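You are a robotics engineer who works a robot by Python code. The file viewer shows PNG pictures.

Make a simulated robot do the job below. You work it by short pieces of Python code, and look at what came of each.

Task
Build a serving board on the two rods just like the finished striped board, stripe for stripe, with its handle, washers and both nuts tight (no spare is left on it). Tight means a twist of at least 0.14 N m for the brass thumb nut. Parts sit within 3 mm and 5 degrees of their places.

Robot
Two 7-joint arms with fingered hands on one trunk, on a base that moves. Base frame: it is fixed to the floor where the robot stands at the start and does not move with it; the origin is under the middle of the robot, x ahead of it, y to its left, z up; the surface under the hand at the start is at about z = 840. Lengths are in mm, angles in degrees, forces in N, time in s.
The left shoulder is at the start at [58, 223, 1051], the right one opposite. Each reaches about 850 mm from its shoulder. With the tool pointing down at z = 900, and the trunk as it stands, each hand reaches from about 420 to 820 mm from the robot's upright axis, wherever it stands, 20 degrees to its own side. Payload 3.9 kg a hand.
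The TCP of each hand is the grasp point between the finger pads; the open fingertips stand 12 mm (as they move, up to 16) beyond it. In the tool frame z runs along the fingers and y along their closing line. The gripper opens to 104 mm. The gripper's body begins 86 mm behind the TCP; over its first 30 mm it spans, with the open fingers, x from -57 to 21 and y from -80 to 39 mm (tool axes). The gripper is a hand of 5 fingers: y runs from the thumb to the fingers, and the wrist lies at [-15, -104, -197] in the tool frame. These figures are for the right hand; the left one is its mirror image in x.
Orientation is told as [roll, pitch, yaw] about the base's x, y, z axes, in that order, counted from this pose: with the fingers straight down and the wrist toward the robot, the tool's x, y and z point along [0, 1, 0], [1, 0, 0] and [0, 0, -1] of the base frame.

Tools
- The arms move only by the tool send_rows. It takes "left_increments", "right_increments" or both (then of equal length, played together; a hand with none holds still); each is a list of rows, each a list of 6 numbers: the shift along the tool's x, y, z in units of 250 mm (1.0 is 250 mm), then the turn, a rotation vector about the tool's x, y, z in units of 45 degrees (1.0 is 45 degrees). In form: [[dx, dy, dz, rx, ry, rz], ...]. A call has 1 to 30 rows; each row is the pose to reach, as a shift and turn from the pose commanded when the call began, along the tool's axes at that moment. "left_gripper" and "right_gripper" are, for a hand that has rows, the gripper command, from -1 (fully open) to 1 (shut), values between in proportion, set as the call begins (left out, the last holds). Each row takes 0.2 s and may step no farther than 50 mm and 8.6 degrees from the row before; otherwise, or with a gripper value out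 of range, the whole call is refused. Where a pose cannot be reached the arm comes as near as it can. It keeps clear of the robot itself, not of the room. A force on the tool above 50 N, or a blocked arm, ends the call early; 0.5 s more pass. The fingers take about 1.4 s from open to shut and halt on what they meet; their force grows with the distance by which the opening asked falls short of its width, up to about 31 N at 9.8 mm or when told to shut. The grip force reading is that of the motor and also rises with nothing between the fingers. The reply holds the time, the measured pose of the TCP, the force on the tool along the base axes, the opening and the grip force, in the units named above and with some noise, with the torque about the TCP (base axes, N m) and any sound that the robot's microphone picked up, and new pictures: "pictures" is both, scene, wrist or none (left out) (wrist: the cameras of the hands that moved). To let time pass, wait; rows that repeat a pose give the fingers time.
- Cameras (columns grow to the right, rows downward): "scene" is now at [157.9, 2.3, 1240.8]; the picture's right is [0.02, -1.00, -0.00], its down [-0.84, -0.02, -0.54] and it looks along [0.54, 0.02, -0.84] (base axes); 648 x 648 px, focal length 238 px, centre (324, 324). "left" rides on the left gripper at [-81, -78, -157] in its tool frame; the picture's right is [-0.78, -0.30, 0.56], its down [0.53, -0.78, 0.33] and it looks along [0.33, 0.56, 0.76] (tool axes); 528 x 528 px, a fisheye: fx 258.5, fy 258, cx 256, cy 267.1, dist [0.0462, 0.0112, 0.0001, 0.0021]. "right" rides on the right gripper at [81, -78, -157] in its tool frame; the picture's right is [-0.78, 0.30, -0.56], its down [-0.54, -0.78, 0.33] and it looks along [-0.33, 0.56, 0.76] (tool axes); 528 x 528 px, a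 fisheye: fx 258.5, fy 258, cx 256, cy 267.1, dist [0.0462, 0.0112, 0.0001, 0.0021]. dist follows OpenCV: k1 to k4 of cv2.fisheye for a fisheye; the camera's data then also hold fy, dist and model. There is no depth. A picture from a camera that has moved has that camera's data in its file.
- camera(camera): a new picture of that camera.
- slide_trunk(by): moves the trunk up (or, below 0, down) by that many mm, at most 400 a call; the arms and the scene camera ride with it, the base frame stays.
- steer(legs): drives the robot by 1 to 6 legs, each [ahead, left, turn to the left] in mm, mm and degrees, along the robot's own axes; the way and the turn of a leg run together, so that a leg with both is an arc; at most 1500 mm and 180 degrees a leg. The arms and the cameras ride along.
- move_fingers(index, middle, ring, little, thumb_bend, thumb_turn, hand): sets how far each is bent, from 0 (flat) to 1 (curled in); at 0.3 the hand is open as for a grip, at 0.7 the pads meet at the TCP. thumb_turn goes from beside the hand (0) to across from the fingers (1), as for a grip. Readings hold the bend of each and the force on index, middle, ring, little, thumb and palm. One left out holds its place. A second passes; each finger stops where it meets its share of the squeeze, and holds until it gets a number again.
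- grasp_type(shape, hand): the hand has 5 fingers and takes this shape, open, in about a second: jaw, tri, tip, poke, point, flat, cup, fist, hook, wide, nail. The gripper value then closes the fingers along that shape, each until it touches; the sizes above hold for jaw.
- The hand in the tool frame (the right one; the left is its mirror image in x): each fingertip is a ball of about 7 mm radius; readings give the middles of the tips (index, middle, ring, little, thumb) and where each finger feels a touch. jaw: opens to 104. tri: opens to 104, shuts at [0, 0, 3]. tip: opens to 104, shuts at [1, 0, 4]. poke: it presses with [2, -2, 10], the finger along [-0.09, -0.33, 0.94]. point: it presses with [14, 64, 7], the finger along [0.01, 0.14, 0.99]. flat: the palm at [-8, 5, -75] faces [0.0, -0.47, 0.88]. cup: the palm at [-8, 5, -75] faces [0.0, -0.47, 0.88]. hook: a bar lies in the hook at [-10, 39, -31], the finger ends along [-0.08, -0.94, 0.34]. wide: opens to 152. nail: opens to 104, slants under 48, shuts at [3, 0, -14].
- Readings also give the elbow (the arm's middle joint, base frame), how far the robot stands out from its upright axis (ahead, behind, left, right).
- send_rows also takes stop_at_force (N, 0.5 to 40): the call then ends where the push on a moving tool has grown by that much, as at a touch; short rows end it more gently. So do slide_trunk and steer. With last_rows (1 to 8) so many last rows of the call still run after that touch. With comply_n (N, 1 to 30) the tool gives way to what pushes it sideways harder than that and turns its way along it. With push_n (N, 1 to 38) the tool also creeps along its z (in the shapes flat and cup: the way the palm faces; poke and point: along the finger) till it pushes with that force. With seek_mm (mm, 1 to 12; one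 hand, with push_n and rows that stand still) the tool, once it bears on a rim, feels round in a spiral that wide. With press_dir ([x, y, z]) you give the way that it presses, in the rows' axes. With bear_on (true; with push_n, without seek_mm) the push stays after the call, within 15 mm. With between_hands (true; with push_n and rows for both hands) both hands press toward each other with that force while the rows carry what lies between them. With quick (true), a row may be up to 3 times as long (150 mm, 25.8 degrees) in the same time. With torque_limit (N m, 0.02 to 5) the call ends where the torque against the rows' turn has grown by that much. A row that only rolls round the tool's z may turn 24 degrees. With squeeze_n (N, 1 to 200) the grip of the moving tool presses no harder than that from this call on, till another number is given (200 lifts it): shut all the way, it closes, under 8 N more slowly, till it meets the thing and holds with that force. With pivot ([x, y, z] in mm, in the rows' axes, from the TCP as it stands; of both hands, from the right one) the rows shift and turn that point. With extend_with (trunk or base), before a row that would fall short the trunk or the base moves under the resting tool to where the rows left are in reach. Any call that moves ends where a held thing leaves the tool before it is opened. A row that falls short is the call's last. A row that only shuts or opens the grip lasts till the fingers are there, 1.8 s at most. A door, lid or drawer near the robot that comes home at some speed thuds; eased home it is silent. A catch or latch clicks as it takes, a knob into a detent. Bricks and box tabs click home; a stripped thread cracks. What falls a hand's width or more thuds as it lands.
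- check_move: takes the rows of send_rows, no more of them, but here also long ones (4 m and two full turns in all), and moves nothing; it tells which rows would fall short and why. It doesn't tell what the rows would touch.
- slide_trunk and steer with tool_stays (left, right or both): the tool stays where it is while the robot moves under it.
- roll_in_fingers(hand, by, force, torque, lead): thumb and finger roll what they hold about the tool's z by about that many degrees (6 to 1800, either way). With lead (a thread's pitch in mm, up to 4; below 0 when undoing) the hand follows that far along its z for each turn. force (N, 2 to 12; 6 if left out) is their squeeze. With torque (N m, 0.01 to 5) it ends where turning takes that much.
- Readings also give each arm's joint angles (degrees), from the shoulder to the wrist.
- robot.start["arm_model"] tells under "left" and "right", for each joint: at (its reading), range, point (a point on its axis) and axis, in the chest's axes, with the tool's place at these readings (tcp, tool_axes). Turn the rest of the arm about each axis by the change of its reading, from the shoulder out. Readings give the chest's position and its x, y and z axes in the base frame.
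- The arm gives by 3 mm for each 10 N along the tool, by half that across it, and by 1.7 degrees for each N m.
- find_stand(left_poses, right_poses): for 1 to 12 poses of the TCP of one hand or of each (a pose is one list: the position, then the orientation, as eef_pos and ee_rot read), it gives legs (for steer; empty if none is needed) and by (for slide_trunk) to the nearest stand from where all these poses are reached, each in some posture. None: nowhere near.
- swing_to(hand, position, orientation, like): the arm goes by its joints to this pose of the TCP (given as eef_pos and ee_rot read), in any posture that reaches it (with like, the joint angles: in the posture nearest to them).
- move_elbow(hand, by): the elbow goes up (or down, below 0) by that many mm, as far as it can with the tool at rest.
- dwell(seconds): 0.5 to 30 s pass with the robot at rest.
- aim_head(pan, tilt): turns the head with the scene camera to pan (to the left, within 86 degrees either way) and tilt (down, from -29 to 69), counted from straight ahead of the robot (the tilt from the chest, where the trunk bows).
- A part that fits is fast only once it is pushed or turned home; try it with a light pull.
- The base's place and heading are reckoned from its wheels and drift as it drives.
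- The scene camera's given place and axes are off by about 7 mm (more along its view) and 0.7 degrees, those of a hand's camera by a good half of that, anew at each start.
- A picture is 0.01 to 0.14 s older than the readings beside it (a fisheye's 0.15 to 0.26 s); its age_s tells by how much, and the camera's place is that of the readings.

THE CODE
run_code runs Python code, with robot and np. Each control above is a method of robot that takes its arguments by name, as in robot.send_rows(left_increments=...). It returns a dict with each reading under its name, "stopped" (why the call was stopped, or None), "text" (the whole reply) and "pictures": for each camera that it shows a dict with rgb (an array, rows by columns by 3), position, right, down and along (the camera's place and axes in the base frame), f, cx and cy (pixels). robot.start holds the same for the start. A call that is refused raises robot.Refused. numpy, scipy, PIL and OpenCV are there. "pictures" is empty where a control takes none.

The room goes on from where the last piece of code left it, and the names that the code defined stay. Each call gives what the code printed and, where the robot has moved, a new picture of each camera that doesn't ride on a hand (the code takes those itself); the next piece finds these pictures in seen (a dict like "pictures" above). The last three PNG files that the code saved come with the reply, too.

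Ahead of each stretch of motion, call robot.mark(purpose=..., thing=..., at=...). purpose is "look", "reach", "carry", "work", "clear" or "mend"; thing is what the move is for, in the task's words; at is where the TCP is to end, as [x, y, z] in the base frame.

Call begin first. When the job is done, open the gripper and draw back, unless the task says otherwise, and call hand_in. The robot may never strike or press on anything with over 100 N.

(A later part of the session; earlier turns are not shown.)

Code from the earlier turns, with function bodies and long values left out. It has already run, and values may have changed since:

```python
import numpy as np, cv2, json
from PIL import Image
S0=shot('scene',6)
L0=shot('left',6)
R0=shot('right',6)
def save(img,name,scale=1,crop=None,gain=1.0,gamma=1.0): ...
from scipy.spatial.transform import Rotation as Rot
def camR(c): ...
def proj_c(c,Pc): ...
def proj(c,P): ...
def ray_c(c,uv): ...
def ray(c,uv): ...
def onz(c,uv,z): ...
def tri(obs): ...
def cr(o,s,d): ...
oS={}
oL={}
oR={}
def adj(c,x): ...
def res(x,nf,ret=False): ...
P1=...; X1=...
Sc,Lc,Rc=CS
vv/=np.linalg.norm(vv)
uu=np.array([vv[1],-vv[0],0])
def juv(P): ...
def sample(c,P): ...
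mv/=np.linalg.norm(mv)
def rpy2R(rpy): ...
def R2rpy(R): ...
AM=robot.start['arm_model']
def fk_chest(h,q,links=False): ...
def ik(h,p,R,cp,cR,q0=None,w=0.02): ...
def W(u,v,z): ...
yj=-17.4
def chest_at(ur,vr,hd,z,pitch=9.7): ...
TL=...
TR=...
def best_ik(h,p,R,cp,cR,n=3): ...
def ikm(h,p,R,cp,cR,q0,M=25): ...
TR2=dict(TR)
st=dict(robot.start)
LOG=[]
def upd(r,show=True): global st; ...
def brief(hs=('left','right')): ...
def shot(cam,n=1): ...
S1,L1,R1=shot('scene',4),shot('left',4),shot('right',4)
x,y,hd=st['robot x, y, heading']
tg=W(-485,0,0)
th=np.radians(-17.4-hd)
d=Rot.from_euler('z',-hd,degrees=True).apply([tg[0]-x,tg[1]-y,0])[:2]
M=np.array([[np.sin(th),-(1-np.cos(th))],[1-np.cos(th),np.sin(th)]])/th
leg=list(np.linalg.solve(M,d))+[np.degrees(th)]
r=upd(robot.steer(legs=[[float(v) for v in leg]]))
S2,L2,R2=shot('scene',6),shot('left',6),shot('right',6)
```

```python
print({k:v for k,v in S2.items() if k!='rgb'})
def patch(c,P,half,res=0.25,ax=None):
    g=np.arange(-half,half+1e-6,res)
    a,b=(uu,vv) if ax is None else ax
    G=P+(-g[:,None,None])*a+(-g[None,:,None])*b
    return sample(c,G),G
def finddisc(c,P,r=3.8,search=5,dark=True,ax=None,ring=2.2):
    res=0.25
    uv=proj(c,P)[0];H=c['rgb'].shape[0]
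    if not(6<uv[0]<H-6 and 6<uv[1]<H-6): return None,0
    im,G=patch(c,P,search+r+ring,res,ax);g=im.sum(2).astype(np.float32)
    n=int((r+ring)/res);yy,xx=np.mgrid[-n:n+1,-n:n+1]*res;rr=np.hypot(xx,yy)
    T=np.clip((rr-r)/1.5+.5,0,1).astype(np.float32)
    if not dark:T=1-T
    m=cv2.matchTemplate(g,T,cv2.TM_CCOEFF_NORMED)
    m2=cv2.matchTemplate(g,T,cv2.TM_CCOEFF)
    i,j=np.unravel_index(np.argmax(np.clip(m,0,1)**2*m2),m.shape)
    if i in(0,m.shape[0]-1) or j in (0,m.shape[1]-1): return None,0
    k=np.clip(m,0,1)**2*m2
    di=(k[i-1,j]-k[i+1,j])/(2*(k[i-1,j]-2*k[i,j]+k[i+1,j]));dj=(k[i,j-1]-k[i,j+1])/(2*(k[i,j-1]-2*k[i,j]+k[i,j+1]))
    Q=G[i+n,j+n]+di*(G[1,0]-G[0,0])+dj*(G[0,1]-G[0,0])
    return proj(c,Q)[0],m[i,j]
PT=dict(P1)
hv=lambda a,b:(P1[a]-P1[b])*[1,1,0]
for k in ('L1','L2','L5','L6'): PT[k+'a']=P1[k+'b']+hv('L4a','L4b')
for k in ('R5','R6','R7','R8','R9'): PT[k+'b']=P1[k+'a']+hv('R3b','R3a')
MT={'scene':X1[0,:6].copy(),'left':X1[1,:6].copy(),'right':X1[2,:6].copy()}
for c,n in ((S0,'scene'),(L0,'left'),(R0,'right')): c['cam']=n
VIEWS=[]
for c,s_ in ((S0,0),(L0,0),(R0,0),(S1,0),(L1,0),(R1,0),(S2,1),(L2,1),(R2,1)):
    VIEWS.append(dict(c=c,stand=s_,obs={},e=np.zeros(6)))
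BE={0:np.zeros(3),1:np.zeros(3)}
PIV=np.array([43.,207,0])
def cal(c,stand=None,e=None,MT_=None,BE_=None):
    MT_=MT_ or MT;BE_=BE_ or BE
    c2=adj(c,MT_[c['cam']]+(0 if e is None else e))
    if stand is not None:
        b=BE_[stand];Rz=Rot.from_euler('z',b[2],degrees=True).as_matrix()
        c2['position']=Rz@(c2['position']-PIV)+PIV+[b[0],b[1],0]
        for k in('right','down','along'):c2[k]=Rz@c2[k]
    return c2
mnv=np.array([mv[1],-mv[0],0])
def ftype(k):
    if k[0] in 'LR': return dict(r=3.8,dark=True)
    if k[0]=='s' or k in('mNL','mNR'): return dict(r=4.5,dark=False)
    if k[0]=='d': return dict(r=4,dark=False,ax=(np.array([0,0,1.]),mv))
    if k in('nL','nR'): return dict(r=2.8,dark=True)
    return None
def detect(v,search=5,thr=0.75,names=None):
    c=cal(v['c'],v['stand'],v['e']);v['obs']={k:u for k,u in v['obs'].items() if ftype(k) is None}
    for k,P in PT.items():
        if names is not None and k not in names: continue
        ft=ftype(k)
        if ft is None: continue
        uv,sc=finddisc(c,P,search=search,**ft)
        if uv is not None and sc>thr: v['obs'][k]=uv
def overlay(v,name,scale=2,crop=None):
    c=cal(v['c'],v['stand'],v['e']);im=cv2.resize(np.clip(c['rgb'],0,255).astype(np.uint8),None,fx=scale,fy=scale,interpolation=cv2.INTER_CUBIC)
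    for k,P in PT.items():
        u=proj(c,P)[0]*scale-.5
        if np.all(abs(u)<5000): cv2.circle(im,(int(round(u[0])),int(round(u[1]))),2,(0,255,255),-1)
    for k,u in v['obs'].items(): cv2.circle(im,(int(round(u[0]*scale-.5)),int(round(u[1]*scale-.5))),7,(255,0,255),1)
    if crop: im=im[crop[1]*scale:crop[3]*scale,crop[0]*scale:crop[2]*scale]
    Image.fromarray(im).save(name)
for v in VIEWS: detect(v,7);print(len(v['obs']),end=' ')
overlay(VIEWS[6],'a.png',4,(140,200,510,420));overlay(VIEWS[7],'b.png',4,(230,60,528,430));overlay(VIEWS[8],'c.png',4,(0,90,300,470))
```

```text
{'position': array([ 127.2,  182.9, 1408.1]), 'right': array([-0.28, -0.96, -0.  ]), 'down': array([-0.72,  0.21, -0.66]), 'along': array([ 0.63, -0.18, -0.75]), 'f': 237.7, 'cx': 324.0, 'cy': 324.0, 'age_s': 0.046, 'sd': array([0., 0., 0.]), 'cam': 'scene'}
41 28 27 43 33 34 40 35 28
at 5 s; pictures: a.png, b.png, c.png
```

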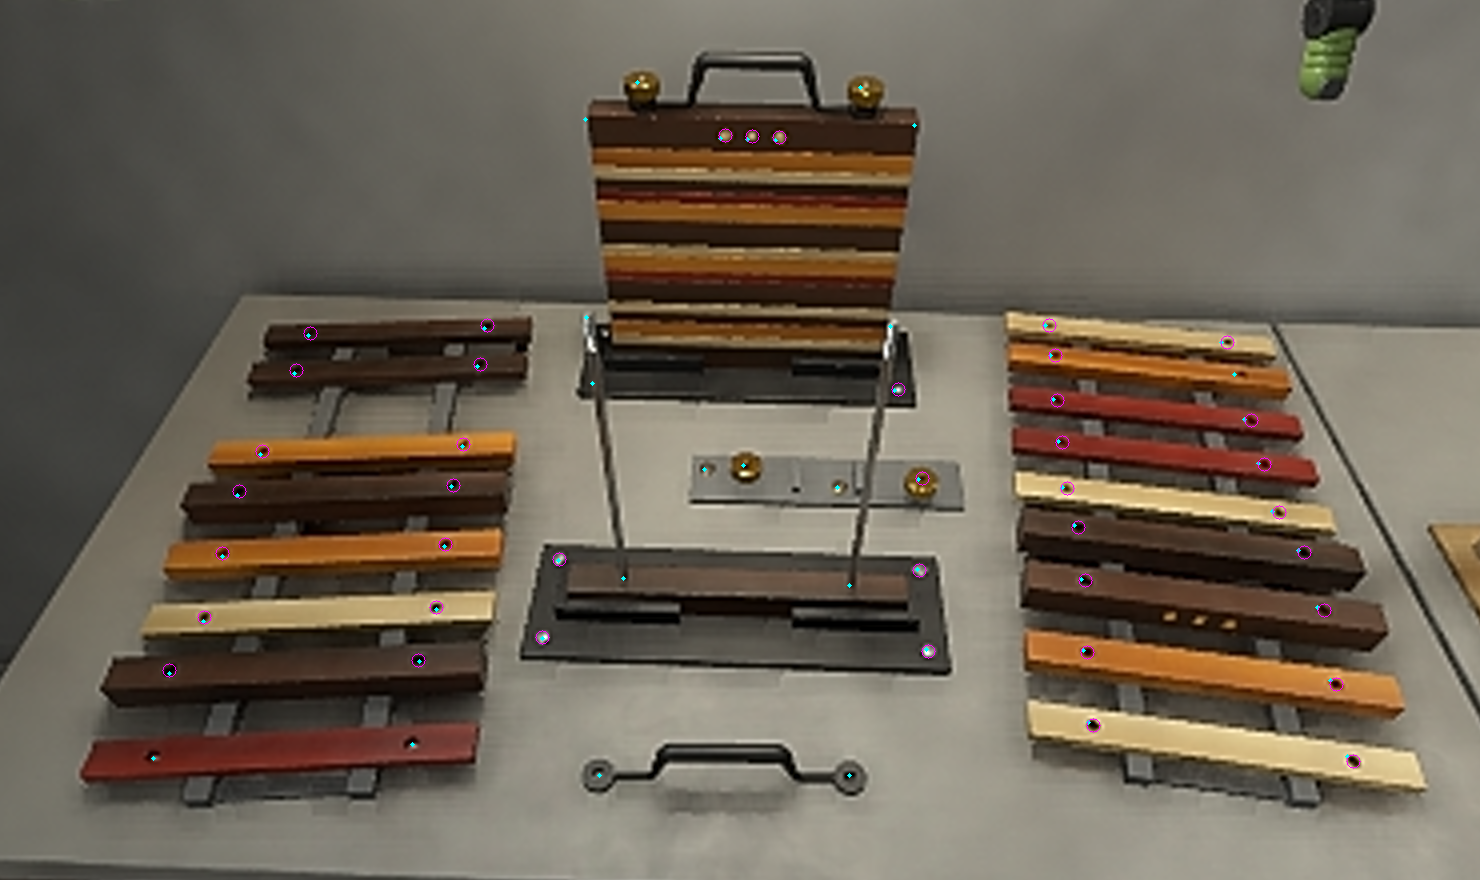

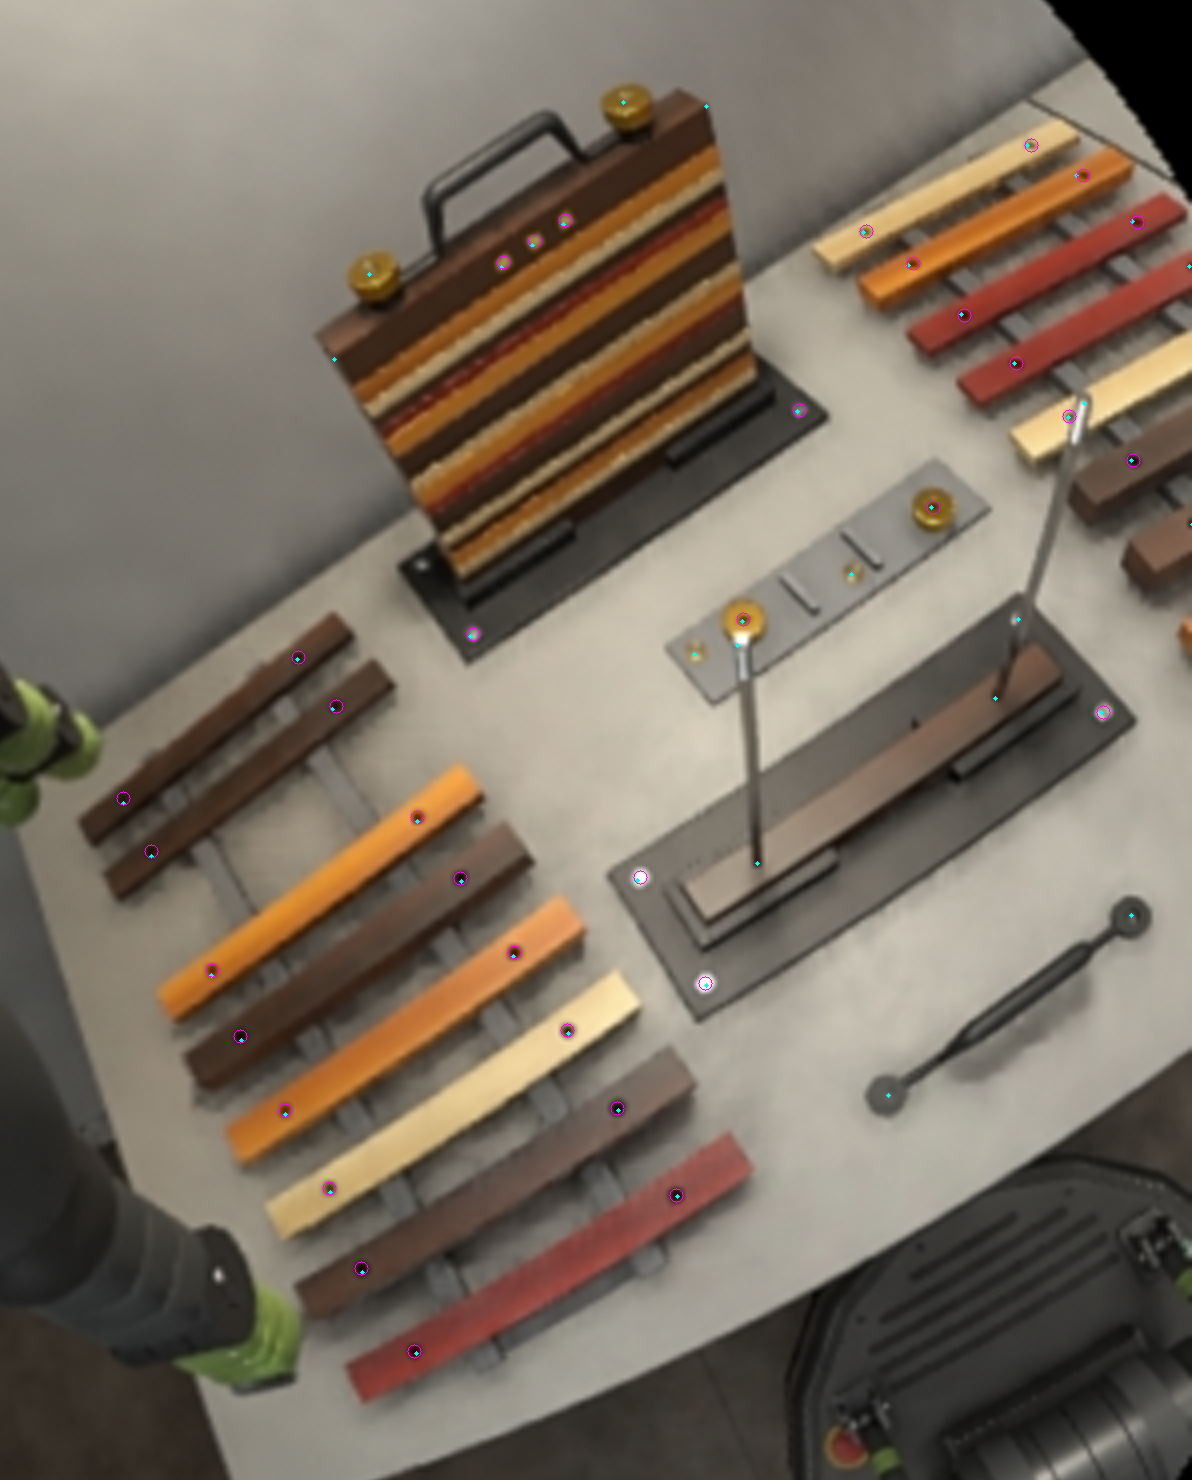

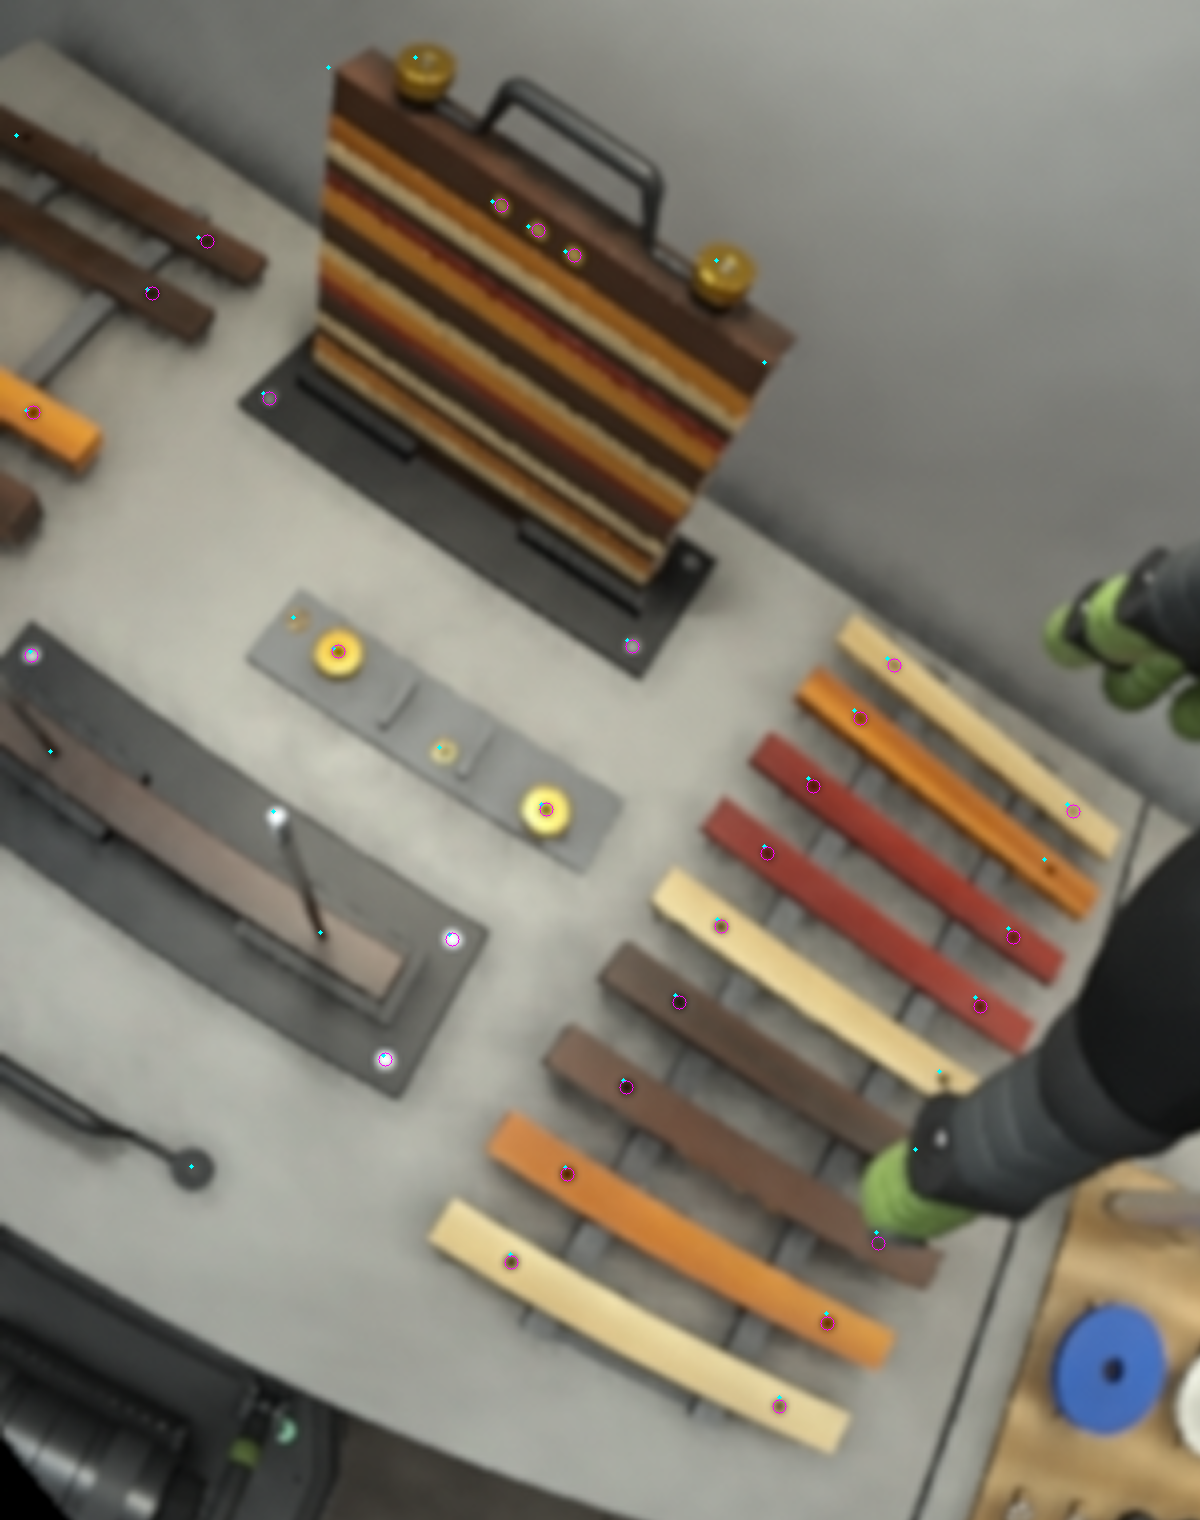

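```python
from scipy.sparse import lil_matrix
for v,o in zip(VIEWS[:3],(oS,oL,oR)):
    for k in o:
        if ftype(k) is None and k in PT: v['obs'][k]=o[k]
STR=[f'L{i}' for i in range(1,9)]+[f'R{i}' for i in range(1,10)]
CUR=1
def BA(sv=(0.4,0.08),verbose=True,px=0.25,fixD=None):
    global D
    ks=[k for k in PT if sum(k in v['obs'] for v in VIEWS)>=2];ki={k:i for i,k in enumerate(ks)}
    cams=['scene','left','right'];sts=[s for s in BE if s!=CUR]
    nV=len(VIEWS);o1=18;o2=o1+3*len(sts);o3=o2+6*nV;o4=o3+3*len(ks)
    x0=np.r_[np.concatenate([MT[c] for c in cams]),np.concatenate([BE[s] for s in sts]),np.concatenate([v['e'] for v in VIEWS]),np.array([PT[k] for k in ks]).ravel(),159.]
    pairs=[(ki[s+'a'],ki[s+'b']) for s in STR if s+'a' in ki and s+'b' in ki]
    pa=np.array(pairs)
    ob=[(np.array([ki[k] for k in v['obs'] if k in ki],int),np.array([v['obs'][k] for k in v['obs'] if k in ki]).reshape(-1,2),np.array([px if ftype(k) else 2*px for k in v['obs'] if k in ki])) for v in VIEWS]
    def unpack(x):
        mt={c:x[6*i:6*i+6] for i,c in enumerate(cams)};be={s:x[o1+3*i:o1+3*i+3] for i,s in enumerate(sts)};be[CUR]=np.zeros(3)
        return mt,be,x[o2:o3].reshape(-1,6),x[o3:o4].reshape(-1,3),x[-1]
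    def f(x,ret=False):
        mt,be,E,P,D=unpack(x);r=[]
        for v,e,(idx,uv,sg) in zip(VIEWS,E,ob):
            r.append(((proj(cal(v['c'],v['stand'],e,mt,be),P[idx])-uv)/sg[:,None]).ravel())
        if ret: return r
        r.append(mt['scene']/[6,6,9,.6,.6,.6]);r.append(mt['left']/[3,3,5,.35,.35,.35]);r.append(mt['right']/[3,3,5,.35,.35,.35])
        for s in sts: r.append(be[s]/[5,5,.5])
        r.append((E/([sv[0]]*3+[sv[1]]*3)).ravel())
        d=P[pa[:,0]]-P[pa[:,1]];r.append(d[:,2]/0.2);r.append((np.linalg.norm(d,axis=1)-D)/0.2)
        r.append([(D-(fixD or 160))/(0.05 if fixD else 50)])
        return np.concatenate(r)
    r0=f(x0);Sp=lil_matrix((len(r0),len(x0)),dtype=int);row=0
    for vi,(v,(idx,uv,sg)) in enumerate(zip(VIEWS,ob)):
        n=2*len(idx);ci=cams.index(v['c']['cam']);Sp[row:row+n,6*ci:6*ci+6]=1;Sp[row:row+n,o2+6*vi:o2+6*vi+6]=1
        if v['stand'] in sts: si=sts.index(v['stand']);Sp[row:row+n,o1+3*si:o1+3*si+3]=1
        for j,i in enumerate(idx): Sp[row+2*j:row+2*j+2,o3+3*i:o3+3*i+3]=1
        row+=n
    for j in range(o3): Sp[row+j,j]=1
    row+=o3
    for rep in range(2):
        for a,b in pairs: Sp[row,o3+3*a:o3+3*a+3]=1;Sp[row,o3+3*b:o3+3*b+3]=1;Sp[row,-1]=1;row+=1
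    Sp[row,-1]=1
    from scipy.optimize._numdiff import approx_derivative,group_columns
    Sp=Sp.tocsr();grp=group_columns(Sp)
    jac=lambda x:approx_derivative(f,x,method='2-point',abs_step=1e-4,sparsity=(Sp,grp)).toarray()
    x=x0
    for it in range(8):
        r=f(x);Jm=jac(x);w=np.ones(len(r));no=sum(2*len(o[0]) for o in ob)
        w[:no]=1/np.sqrt(1+(r[:no]/2)**2) if it>1 else 1
        A=Jm*w[:,None];H=A.T@A;x=x-np.linalg.solve(H+1e-8*np.eye(len(x)),A.T@(r*w))
    sd=np.sqrt(np.diag(np.linalg.inv(H+1e-8*np.eye(len(x)))))
    mt,be,E,P,D=unpack(x);MT.update(mt);BE.update(be)
    for v,e in zip(VIEWS,E): v['e']=e.copy()
    for k in ks: PT[k]=P[ki[k]].copy()
    if verbose:
        for i,c in enumerate(cams): print(c,MT[c],'sd',sd[6*i:6*i+6])
        print('BE',BE,'D',D,sd[-1])
        for v,r in zip(VIEWS,f(x,True)): print(v['c']['cam'],len(r)//2,'rms px %.2f'%(np.std(r)*px),v['e'])
BA(verbose=False)
for v in VIEWS: detect(v,2.5,0.75)
BA()
for k in PT: print(k,PT[k],end='; ')
```

```text
scene [10.52 -4.03 -8.71  0.17 -0.07 -0.55] sd [2.28 1.86 2.7  0.13 0.14 0.17]
left [-2.12  4.14 10.79  0.16  0.02  0.13] sd [2.13 2.01 2.74 0.16 0.11 0.17]
right [ 0.54  4.41 -1.36  0.05 -0.67  0.2 ] sd [2.16 2.06 2.8  0.15 0.12 0.17]
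BE {0: array([ 0.14,  1.86, -0.42]), 1: array([0., 0., 0.])} D 159.07369627536315 0.3736488642793409
scene 53 rms px 0.09 [ 0.03 -0.04 -0.59  0.01 -0.02 -0.01]
left 40 rms px 0.08 [-0.01 -0.18  0.42 -0.03 -0.03 -0.01]
right 33 rms px 0.07 [-0.18  0.03  0.53 -0.05  0.04  0.03]
scene 43 rms px 0.12 [-0.03  0.03  0.4   0.01 -0.01  0.01]
left 33 rms px 0.09 [-0.02  0.13 -0.23  0.   -0.04  0.02]
right 34 rms px 0.09 [ 0.18  0.07 -0.56  0.   -0.08 -0.01]
scene 41 rms px 0.10 [ 0.05 -0.01  0.17 -0.02  0.03 -0.01]
left 35 rms px 0.10 [-0.01  0.12 -0.11  0.04  0.07 -0.  ]
right 30 rms px 0.12 [ 0.01 -0.03  0.03  0.05 -0.   -0.01]
L1b [445.83 290.53 865.28]; L2b [496.64 279.62 879.64]; L3a [581.54 423.67 864.9 ]; L3b [547.06 268.35 864.87]; L4a [632.42 412.47 870.63]; L4b [597.74 257.17 870.61]; L5b [647.86 246.03 879.46]; L6b [698.36 234.75 870.49]; L7a [834.98 367.49 866.11]; L7b [799.46 212.41 866.11]; L8a [883.91 356.42 866.3 ]; L8b [849.39 201.13 866.34]; R1a [ 341.28 -129.27  865.43]; R1b [ 275.27 -273.94  865.44]; R2a [ 388.37 -150.61  871.22]; R2b [ 322.26 -295.26  871.25]; R3a [ 435.31 -171.98  882.2 ]; R3b [ 369.22 -316.63  882.2 ]; R4a [ 482.45 -193.51  879.82]; R4b [ 416.31 -338.15  879.84]; R5a [ 529.51 -214.64  865.2 ]; R6a [ 576.34 -235.89  865.07]; R7a [ 623.43 -257.38  864.75]; R8a [ 671.57 -279.35  870.34]; R9a [ 717.79 -300.19  864.41]; sFL [576.26 178.54 853.42]; sNL [510.61 200.27 852.94]; sFR [493.9  -76.32 853.88]; sNR [427.73 -54.94 854.27]; rbL [526.28 137.47 879.85]; rbR [477.38 -14.15 878.9 ]; hL [400.76 181.17 850.26]; hR [356.66  28.57 850.28]; nL [623.19  20.21 863.06]; nR [ 570.38 -109.33  863.29]; wL [638.72  48.83 851.04]; wR [590.28 -48.96 851.32]; d1 [ 753.17    1.61 1073.18]; d2 [ 747.02  -17.31 1073.24]; d3 [ 740.84  -36.21 1073.2 ]; mNL [764.92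 117.88 852.76]; mNR [ 682.01 -136.89  853.62]; mnL [ 781.84   55.35 1108.52]; mnR [ 732.59  -95.79 1108.33]; rtR [ 477.59  -13.53 1108.01]; mTL [ 784.49   94.71 1085.41]; mTR [ 709.97 -130.5  1086.44]; rtL [ 529.27  137.32 1106.62]; L1a [480.64 445.78 865.28]; L2a [531.14 434.91 879.65]; L5a [682.49 401.31 879.48]; L6a [732.92 389.98 870.47]; R5b [ 463.48 -359.36  865.19]; R6b [ 510.35 -380.68  865.08]; R7b [ 557.35 -402.07  864.75]; R8b [ 604.91 -423.81  870.35]; R9b [ 652.06 -445.04  864.4 ];
at 5 s; pictures: none, as the robot has not moved
```

```python
def tool(h,s=None):
    s=s or st
    return np.array(s[h+'_eef_pos'],float),rpy2R(s[h+'_ee_rot'])
def draw_sph(im,c,P,r,scale,o,col):
    d=P-c['position'];d/=np.linalg.norm(d);a=np.cross(d,[0.3,0.2,1]);a/=np.linalg.norm(a);b=np.cross(d,a)
    t=np.linspace(0,2*np.pi,40);Q=P+r*(np.cos(t)[:,None]*a+np.sin(t)[:,None]*b)
    u=(proj(c,Q)-o)*scale-.5
    cv2.polylines(im,[np.round(u*16).astype(np.int32)],True,col,1,cv2.LINE_AA,4)
def zoom(c,P,half,scale,gamma=0.8):
    u=np.round(proj(c,P)[0]).astype(int);o=u-half
    a=np.clip(c['rgb'],0,255)/255;a=(a**gamma*255).astype(np.uint8);a=cv2.copyMakeBorder(a,400,400,400,400,0)
    im=a[o[1]+400:o[1]+400+2*half,o[0]+400:o[0]+400+2*half]
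    return cv2.resize(im,None,fx=scale,fy=scale,interpolation=cv2.INTER_CUBIC),o
rows=[]
for h,vi in (('left',7),('right',8)):
    p,R=tool(h);tips=np.array(st[h+'_fingertips'])@R.T+p;row=[]
    for v in (VIEWS[vi],VIEWS[6]):
        c=cal(v['c'],v['stand'],v['e'])
        for ti in (0,4):
            im,o=zoom(c,tips[ti],28,7)
            for t in tips:
                draw_sph(im,c,t,7,7,o,(255,0,255)); draw_sph(im,v['c'],t,7,7,o,(0,255,255))
            row.append(im)
    rows.append(np.hstack(row))
Image.fromarray(np.vstack(rows)).save('a.png')
```

```text
at 5 s; pictures: a.png
```

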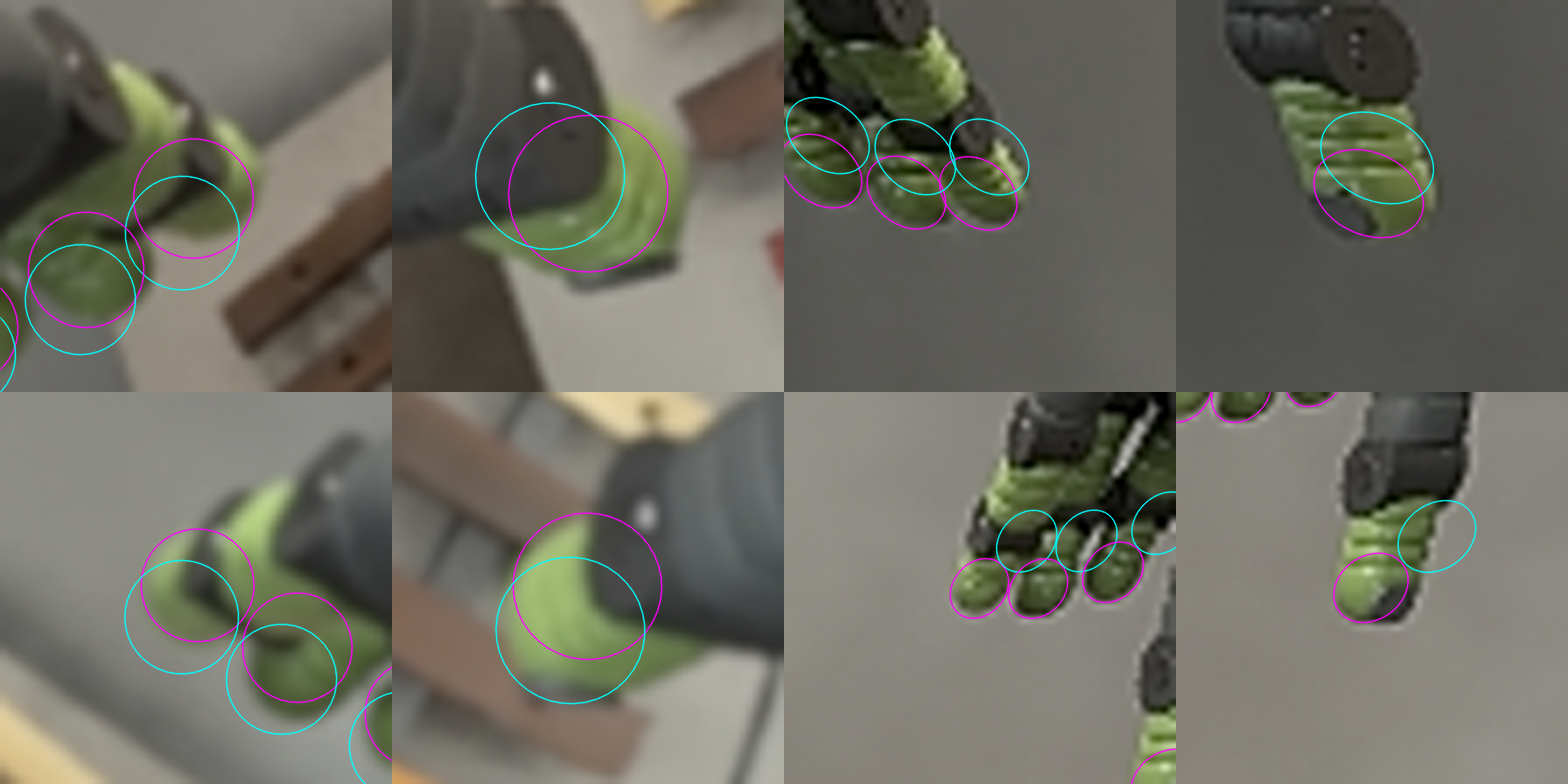

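```python
from scipy.spatial.transform import Slerp
def curve(pts,rad=60):
    # polyline with rounded corners, densely sampled
    pts=[np.array(p,float) for p in pts];out=[pts[0]]
    for i in range(1,len(pts)-1):
        a,b,c=pts[i-1],pts[i],pts[i+1];la,lc=np.linalg.norm(b-a),np.linalg.norm(c-b)
        rr=rad[i-1] if hasattr(rad,'__len__') else rad
        ra=min(rr,la*(1 if i==1 else .5));rc=min(rr,lc*(1 if i==len(pts)-2 else .5))
        p0=b+(a-b)/max(la,1e-9)*ra;p1=b+(c-b)/max(lc,1e-9)*rc
        for t in np.linspace(0,1,21): out.append((1-t)**2*p0+2*t*(1-t)*b+t*t*p1)
    out.append(pts[-1]);out=np.array(out)
    s=np.r_[0,np.cumsum(np.linalg.norm(np.diff(out,axis=0),axis=1))]
    return out,s
def profile(n,ramp=2.5):
    t=np.arange(n)+.5;v=np.minimum(1,np.minimum(t,n-t)/ramp+0.1);return np.cumsum(v)/v.sum()
def plan(h,wps,R1=None,step=42,rad=60,n=None,turn=(0,1),ramp=2.5):
    p0,R0=tool(h);R1=R0 if R1 is None else R1
    C,s=curve([p0]+list(wps),rad);rv=Rot.from_matrix(R0.T@R1).as_rotvec();ang=np.degrees(np.linalg.norm(rv))
    def mk(n):
        f=profile(n,ramp);P=np.array([np.interp(f*s[-1],s,C[:,i]) for i in range(3)]).T
        g=np.clip((f-turn[0])/(turn[1]-turn[0]),0,1)
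        return f,P,g
    if n is None:
        n=1
        while True:
            f,P,g=mk(n)
            if np.diff(np.r_[0,f]).max()*s[-1]<=step and np.diff(np.r_[0,g]).max()*ang<=7.5: break
            n+=1
    f,P,g=mk(n)
    return np.c_[(P-p0)@R0/250,np.degrees(g[:,None]*rv)/45].round(6).tolist()
def gv(w): return float(np.clip(1-2*w/104,-1,1))
def send(rows,grip=None,show=True,**kw):
    a={}
    n=max(len(r) for r in rows.values())
    for h,r in rows.items():
        a[h+'_increments']=r+[r[-1]]*(n-len(r))
        if grip and grip.get(h) is not None: a[h+'_gripper']=grip[h]
    r=upd(robot.send_rows(**a,**kw),False)
    if show:
        brief(list(rows))
        extra=[l for l in r['text'].split('\n') if not any(l.startswith(x) for x in('left_','right_','time','trunk travel','robot x','stands out','chest','head pan'))]
        if extra: print('  >>',extra)
    return r
def go(h,wps,R1=None,grip=None,step=42,rad=60,turn=(0,1),ramp=2.5,**kw):
    return send({h:plan(h,wps,R1,step,rad,turn=turn,ramp=ramp)},{h:grip},**kw)
def chk(h,wps,R1=None,**kw):
    r=robot.check_move(**{h+'_increments':plan(h,wps,R1,**kw)});return r['text']
def Ry(y): return rpy2R([0,0,y])
def yaw_of(a,b): d=a-b;return np.degrees(np.arctan2(-d[0],d[1]))
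TH=dict(L1=9.6,L2=24,L3=9.6,L4=15,L5=24,L6=15,L7=9.6,L8=9.6,R1=9.6,R2=15,R3=26,R4=24,R5=9.6,R6=9.6,R7=9.6,R8=15,R9=9.6)
def grasp_pose(s,xo=4):
    h='left' if s[0]=='L' else 'right';a,b=PT[s+'a'],PT[s+'b'];c=(a+b)/2;y=yaw_of(a,b);R=Ry(y)
    p=c+R[:,0]*(xo if h=='right' else -xo);p[2]=c[2]-min(TH[s]/2,7.5)+3.5
    return h,p,y
Z=np.array([0,0,1.])
for s in STR:
    h,p,y=grasp_pose(s);print(s,p,round(y,1),chk(h,[p+120*Z,p],Ry(y)).replace('\n',' | ')[:300])
```

```text
L1 [462.36 364.25 863.98] -12.6 every row is in reach | left fingertips at the last pose, as now bent (base frame): [[516.0, 345.0, 861.0], [520.0, 362.0, 860.0], [525.0, 378.0, 864.0], [525.0, 393.0, 883.0], [403.0, 377.0, 862.0]]
L2 [513.02 353.36 875.65] -12.5 every row is in reach | left fingertips at the last pose, as now bent (base frame): [[566.0, 335.0, 873.0], [571.0, 351.0, 872.0], [576.0, 367.0, 876.0], [576.0, 383.0, 895.0], [453.0, 366.0, 874.0]]
L3 [563.44 342.11 863.58] -12.5 every row is in reach | left fingertips at the last pose, as now bent (base frame): [[617.0, 323.0, 861.0], [621.0, 340.0, 860.0], [626.0, 356.0, 864.0], [626.0, 371.0, 883.0], [504.0, 355.0, 862.0]]
L4 [614.21 330.92 866.62] -12.6 every row is in reach | left fingertips at the last pose, as now bent (base frame): [[667.0, 312.0, 864.0], [672.0, 328.0, 863.0], [677.0, 345.0, 867.0], [677.0, 360.0, 886.0], [555.0, 343.0, 865.0]]
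L5 [664.3  319.76 875.47] -12.6 every row is in reach | left fingertips at the last pose, as now bent (base frame): [[718.0, 301.0, 873.0], [722.0, 317.0, 872.0], [727.0, 333.0, 876.0], [727.0, 349.0, 895.0], [605.0, 332.0, 874.0]]
L6 [714.77 308.46 866.48] -12.6 every row is in reach | left fingertips at the last pose, as now bent (base frame): [[768.0, 289.0, 864.0], [773.0, 306.0, 863.0], [777.0, 322.0, 867.0], [778.0, 337.0, 886.0], [655.0, 321.0, 865.0]]
L7 [816.33 286.05 864.81] -12.9 every row is in reach | left fingertips at the last pose, as now bent (base frame): [[869.0, 267.0, 862.0], [874.0, 283.0, 861.0], [879.0, 299.0, 865.0], [879.0, 315.0, 884.0], [757.0, 299.0, 863.0]]
L8 [865.78 274.87 865.02] -12.5 left hand would fall short: row 13, 14, 15, 16 (row 13: the arm is stretched; short by 41.0 mm and 0.0 degrees; the last pose is in reach with the trunk moved by -200.0 mm; with extend_with the robot looks for a place from which the rows are in reach) | left fingertips at the last pose, as now bent 
R1 [ 309.94 -197.97  864.14] -24.5 every row is in reach | right fingertips at the last pose, as now bent (base frame): [[363.0, -216.0, 861.0], [357.0, -232.0, 860.0], [350.0, -247.0, 864.0], [342.0, -260.0, 883.0], [254.0, -173.0, 863.0]]
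R2 [ 356.98 -219.29  867.23] -24.6 every row is in reach | right fingertips at the last pose, as now bent (base frame): [[410.0, -237.0, 864.0], [404.0, -253.0, 863.0], [397.0, -269.0, 867.0], [389.0, -281.0, 886.0], [301.0, -194.0, 866.0]]
R3 [ 403.93 -240.67  878.2 ] -24.6 every row is in reach | right fingertips at the last pose, as now bent (base frame): [[457.0, -259.0, 875.0], [451.0, -275.0, 874.0], [444.0, -290.0, 878.0], [436.0, -303.0, 897.0], [348.0, -216.0, 877.0]]
R4 [ 451.05 -262.19  875.83] -24.6 every row is in reach | right fingertips at the last pose, as now bent (base frame): [[504.0, -280.0, 873.0], [498.0, -296.0, 872.0], [491.0, -311.0, 876.0], [483.0, -324.0, 895.0], [395.0, -237.0, 874.0]]
R5 [ 498.16 -283.36  863.9 ] -24.5 every row is in reach | right fingertips at the last pose, as now bent (base frame): [[551.0, -301.0, 861.0], [545.0, -317.0, 860.0], [538.0, -333.0, 864.0], [530.0, -345.0, 883.0], [442.0, -258.0, 862.0]]
R6 [ 545.   -304.65  863.78] -24.5 every row is in reach | right fingertips at the last pose, as now bent (base frame): [[598.0, -322.0, 861.0], [592.0, -338.0, 860.0], [585.0, -354.0, 864.0], [577.0, -367.0, 883.0], [489.0, -279.0, 862.0]]
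R7 [ 592.05 -326.09  863.45] -24.5 every row is in reach | right fingertips at the last pose, as now bent (base frame): [[645.0, -344.0, 860.0], [639.0, -360.0, 859.0], [632.0, -375.0, 863.0], [624.0, -388.0, 882.0], [536.0, -301.0, 862.0]]
R8 [ 639.92 -347.95  866.35] -24.8 right hand would fall short: row 12, 13, 14 (row 12: joint 7 at its end (1 is at the shoulder); short by 30.0 mm and 0.0 degrees; the last pose is in reach with the trunk moved by -150.0 mm; with extend_with the robot looks for a place from which the rows are in reach) | right fingertips at the last
R9 [ 686.58 -368.97  863.1 ] -24.4 right hand would fall short: row 10, 11, 12, 13, 14, 15 (row 10: joint 7 at its end (1 is at the shoulder); short by 22.0 mm and 0.0 degrees; the last pose is in reach with the trunk moved by -200.0 mm; with extend_with the robot looks for a place from which the rows are in reach) | right fingertips
at 5 s; pictures: scene
```

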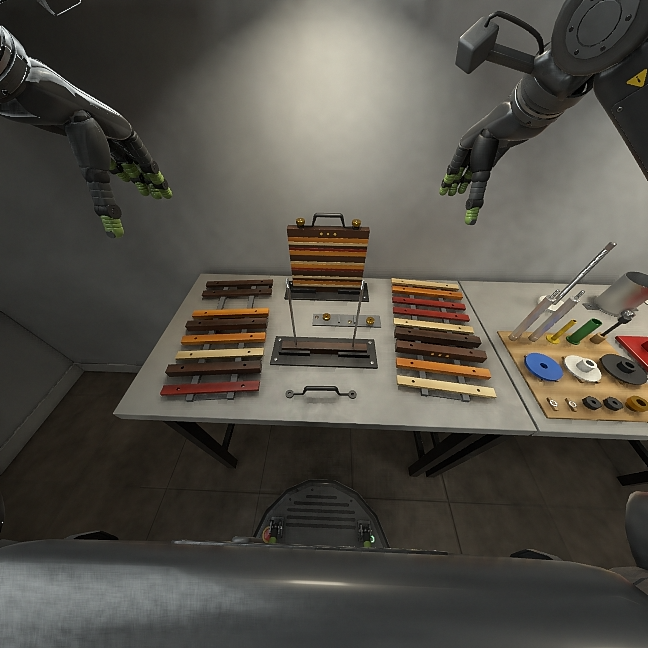

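```python
h,p,y=grasp_pose('R1')
robot.mark(purpose='reach',thing='cream strip (stripe 1)',at=p.tolist())
r=go(h,[p+140*Z,p+32*Z],Ry(y),grip=gv(34),rad=100)
print(r['text']);print(p+32*Z,y)
def addview(cam,n=4,names=None,search=4):
    c=shot(cam,n);v=dict(c=c,stand=CUR,obs={},e=np.zeros(6));detect(v,search,0.8,names);VIEWS.append(v);return v
v=addview('right');print(list(v['obs']))
overlay(v,'a.png',2)
```

```text
t 8.3 stopped: None chest [20.8, 214.1, 1205.1]
  right [307.4, -197.7, 895.0] [0.0, 0.1, -24.5] F [-0.6, 0.4, 0.4] T [-0.03, -0.02, -0.02] w 34.7 g 0.1 q [55.2, 78.6, -76.9, 133.1, -146.6, 64.7, -105.5]
  >> ["right joints allow a turn about the tool's z of: [310.0, -40.0]"]
time: 8.3
left_eef_pos: [503.7, 320.9, 1278.5]
left_ee_rot: [0.0, -0.2, -17.5]
left_wrist_force: [-0.5, 0.0, 0.0]
left_torque: [-0.01, -0.02, 0.03]
left_gripper_width: 103.5
left_gripper_force: 0.1
left_shape: jaw
left_bend: [0.3, 0.3, 0.3, 0.3, 0.3, 0.97]
left_finger forces: [0.0, 0.0, 0.1, 0.1, 0.1, 0.0]
left_fingertips: [[-5.8, 57.4, 3.1], [11.2, 59.0, 3.8], [28.6, 60.3, 0.2], [42.5, 56.1, -18.6], [-0.3, -59.5, 1.7]]
left_joint angles: [103.2, 50.9, -48.5, 110.4, 81.7, -115.0, 51.9]
left_elbow: [401.5, 580.8, 1264.3]
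right_eef_pos: [307.4, -197.7, 895.0]
right_ee_rot: [0.0, 0.1, -24.5]
right_wrist_force: [-0.6, 0.4, 0.4]
right_torque: [-0.03, -0.02, -0.02]
right_gripper_width: 34.7
right_gripper_force: 0.1
right_shape: jaw
right_bend: [0.57, 0.57, 0.57, 0.57, 0.57, 1.0]
right_finger forces: [0.0, 0.0, 0.1, 0.1, 0.0, 0.0]
right_fingertips: [[6.2, 24.0, 4.1], [-10.5, 23.8, 3.5], [-26.8, 24.2, -0.3], [-42.4, 25.1, -11.7], [0.4, -25.2, 3.1]]
right_joint angles: [55.2, 78.6, -76.9, 133.1, -146.6, 64.7, -105.5]
right_elbow: [-35.2, -333.1, 1159.7]
right joints allow a turn about the tool's z of: [310.0, -40.0]
trunk travel left (down, up): [-320.0, 71.0]
robot x, y, heading: [43.1, 207.3, -17.8]
stands out: [480.0, 355.0, 547.0, 609.0]
chest position: [20.8, 214.1, 1205.1]
chest axes: [[0.953, -0.3024, -0.0201], [0.3024, 0.9532, 0.0003], [0.0191, -0.0064, 0.9998]]
head pan, tilt: [1.4, 47.4]
[ 309.94 -197.97  896.14] -24.522829450936523
['R1a', 'R2a', 'R3a', 'R4a', 'R5a', 'R6a', 'R7a', 'R8a', 'sFR', 'sNR', 'nR', 'mNR', 'R6b', 'R8b']
at 8 s; pictures: scene, a.png
```

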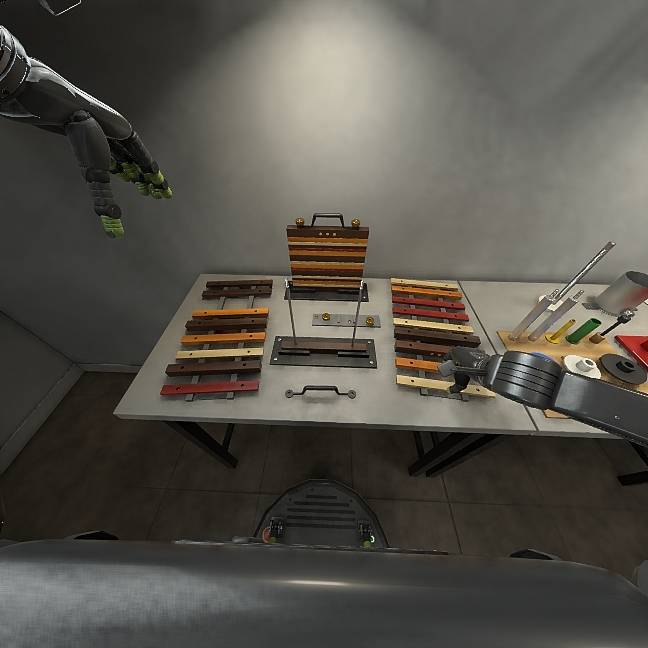

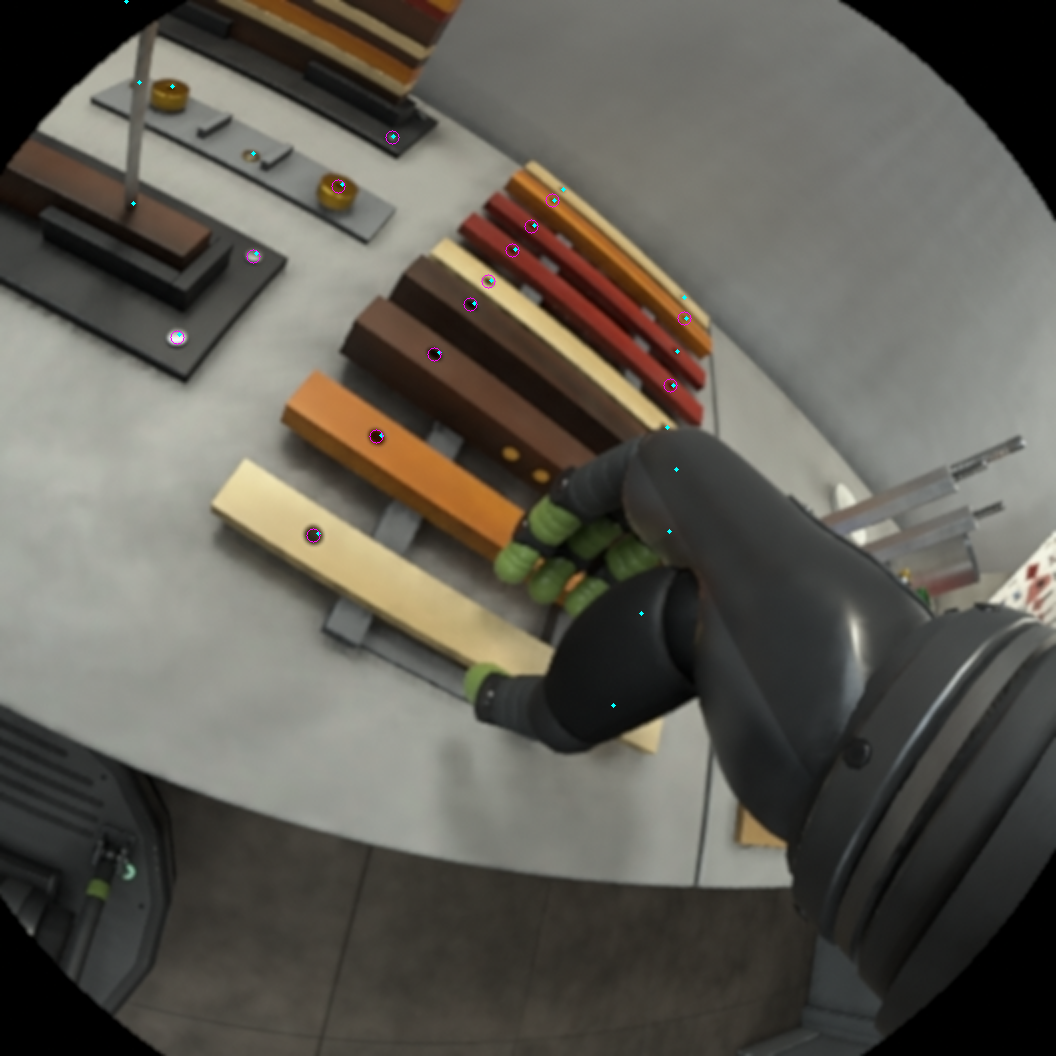

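```python
for k in ('R8b','R6b'): v['obs'].pop(k,None)
vs=addview('scene');vl=addview('left')
BA()
for k in ('R1a','R1b','R2a','R3a','R4a','R5a','rbR','rtR','rtL'): print(k,PT[k])
print(grasp_pose('R1'))
c=cal(v['c'],CUR,v['e'])
im,G=patch(c,PT['R1a'],45,0.1)
for d in (-11,11): cv2.line(im,(0,int(450-d*10)),(900,int(450-d*10)),(0,0,255),1)
cv2.circle(im,(450,450),38,(255,0,0),1)
save(im,'a.png')
p,R=tool('right');tips=np.array(st['right_fingertips'])@R.T+p
im,o=zoom(c,p,80,6)
for t in tips: draw_sph(im,c,t,7,6,o,(255,0,255))
Image.fromarray(im).save('b.png')
```

```text
scene [ 9.63 -4.58 -8.29  0.2  -0.02 -0.43] sd [2.14 1.79 2.58 0.1  0.13 0.14]
left [-3.36  3.35 11.93  0.27  0.04  0.23] sd [2.03 1.92 2.58 0.14 0.09 0.14]
right [ 1.53  3.13 -0.5   0.   -0.68  0.32] sd [2.08 1.98 2.7  0.11 0.11 0.15]
BE {0: array([ 0.2 ,  1.6 , -0.41]), 1: array([0., 0., 0.])} D 159.59955571991864 0.2726584810747985
scene 53 rms px 0.09 [ 0.06 -0.05 -0.33  0.01 -0.02 -0.01]
left 40 rms px 0.09 [-0.01 -0.16  0.59 -0.05 -0.05 -0.01]
right 33 rms px 0.08 [-0.39  0.16  0.79 -0.07  0.05  0.03]
scene 43 rms px 0.12 [0.   0.05 0.26 0.02 0.   0.01]
left 33 rms px 0.09 [-0.13  0.15 -0.36 -0.01 -0.06  0.02]
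right 34 rms px 0.09 [ 0.22  0.15 -0.58 -0.01 -0.06 -0.02]
scene 41 rms px 0.10 [-0.08 -0.01  0.05 -0.01  0.01 -0.01]
left 35 rms px 0.10 [-0.41  0.26 -0.21  0.01  0.01 -0.01]
right 30 rms px 0.13 [-0.18 -0.13 -0.06  0.06 -0.02 -0.01]
right 12 rms px 0.15 [ 0.37 -0.13 -0.15  0.01 -0.01  0.02]
scene 40 rms px 0.09 [ 0.06 -0.01 -0.   -0.02  0.02 -0.  ]
left 34 rms px 0.10 [ 0.49 -0.2   0.05  0.05  0.11  0.01]
R1a [ 342.75 -129.23  863.84]
R1b [ 276.26 -274.29  863.84]
R2a [ 389.95 -150.79  869.58]
R3a [ 437.06 -172.32  880.57]
R4a [ 484.32 -194.01  878.31]
R5a [ 531.5  -215.33  863.62]
rbR [479.52 -14.04 877.55]
rtR [ 479.54  -13.51 1107.44]
rtL [ 531.69  137.69 1106.15]
('right', array([ 311.17, -198.13,  862.54]), np.float64(-24.624524447487964))
at 8 s; pictures: a.png, b.png
```

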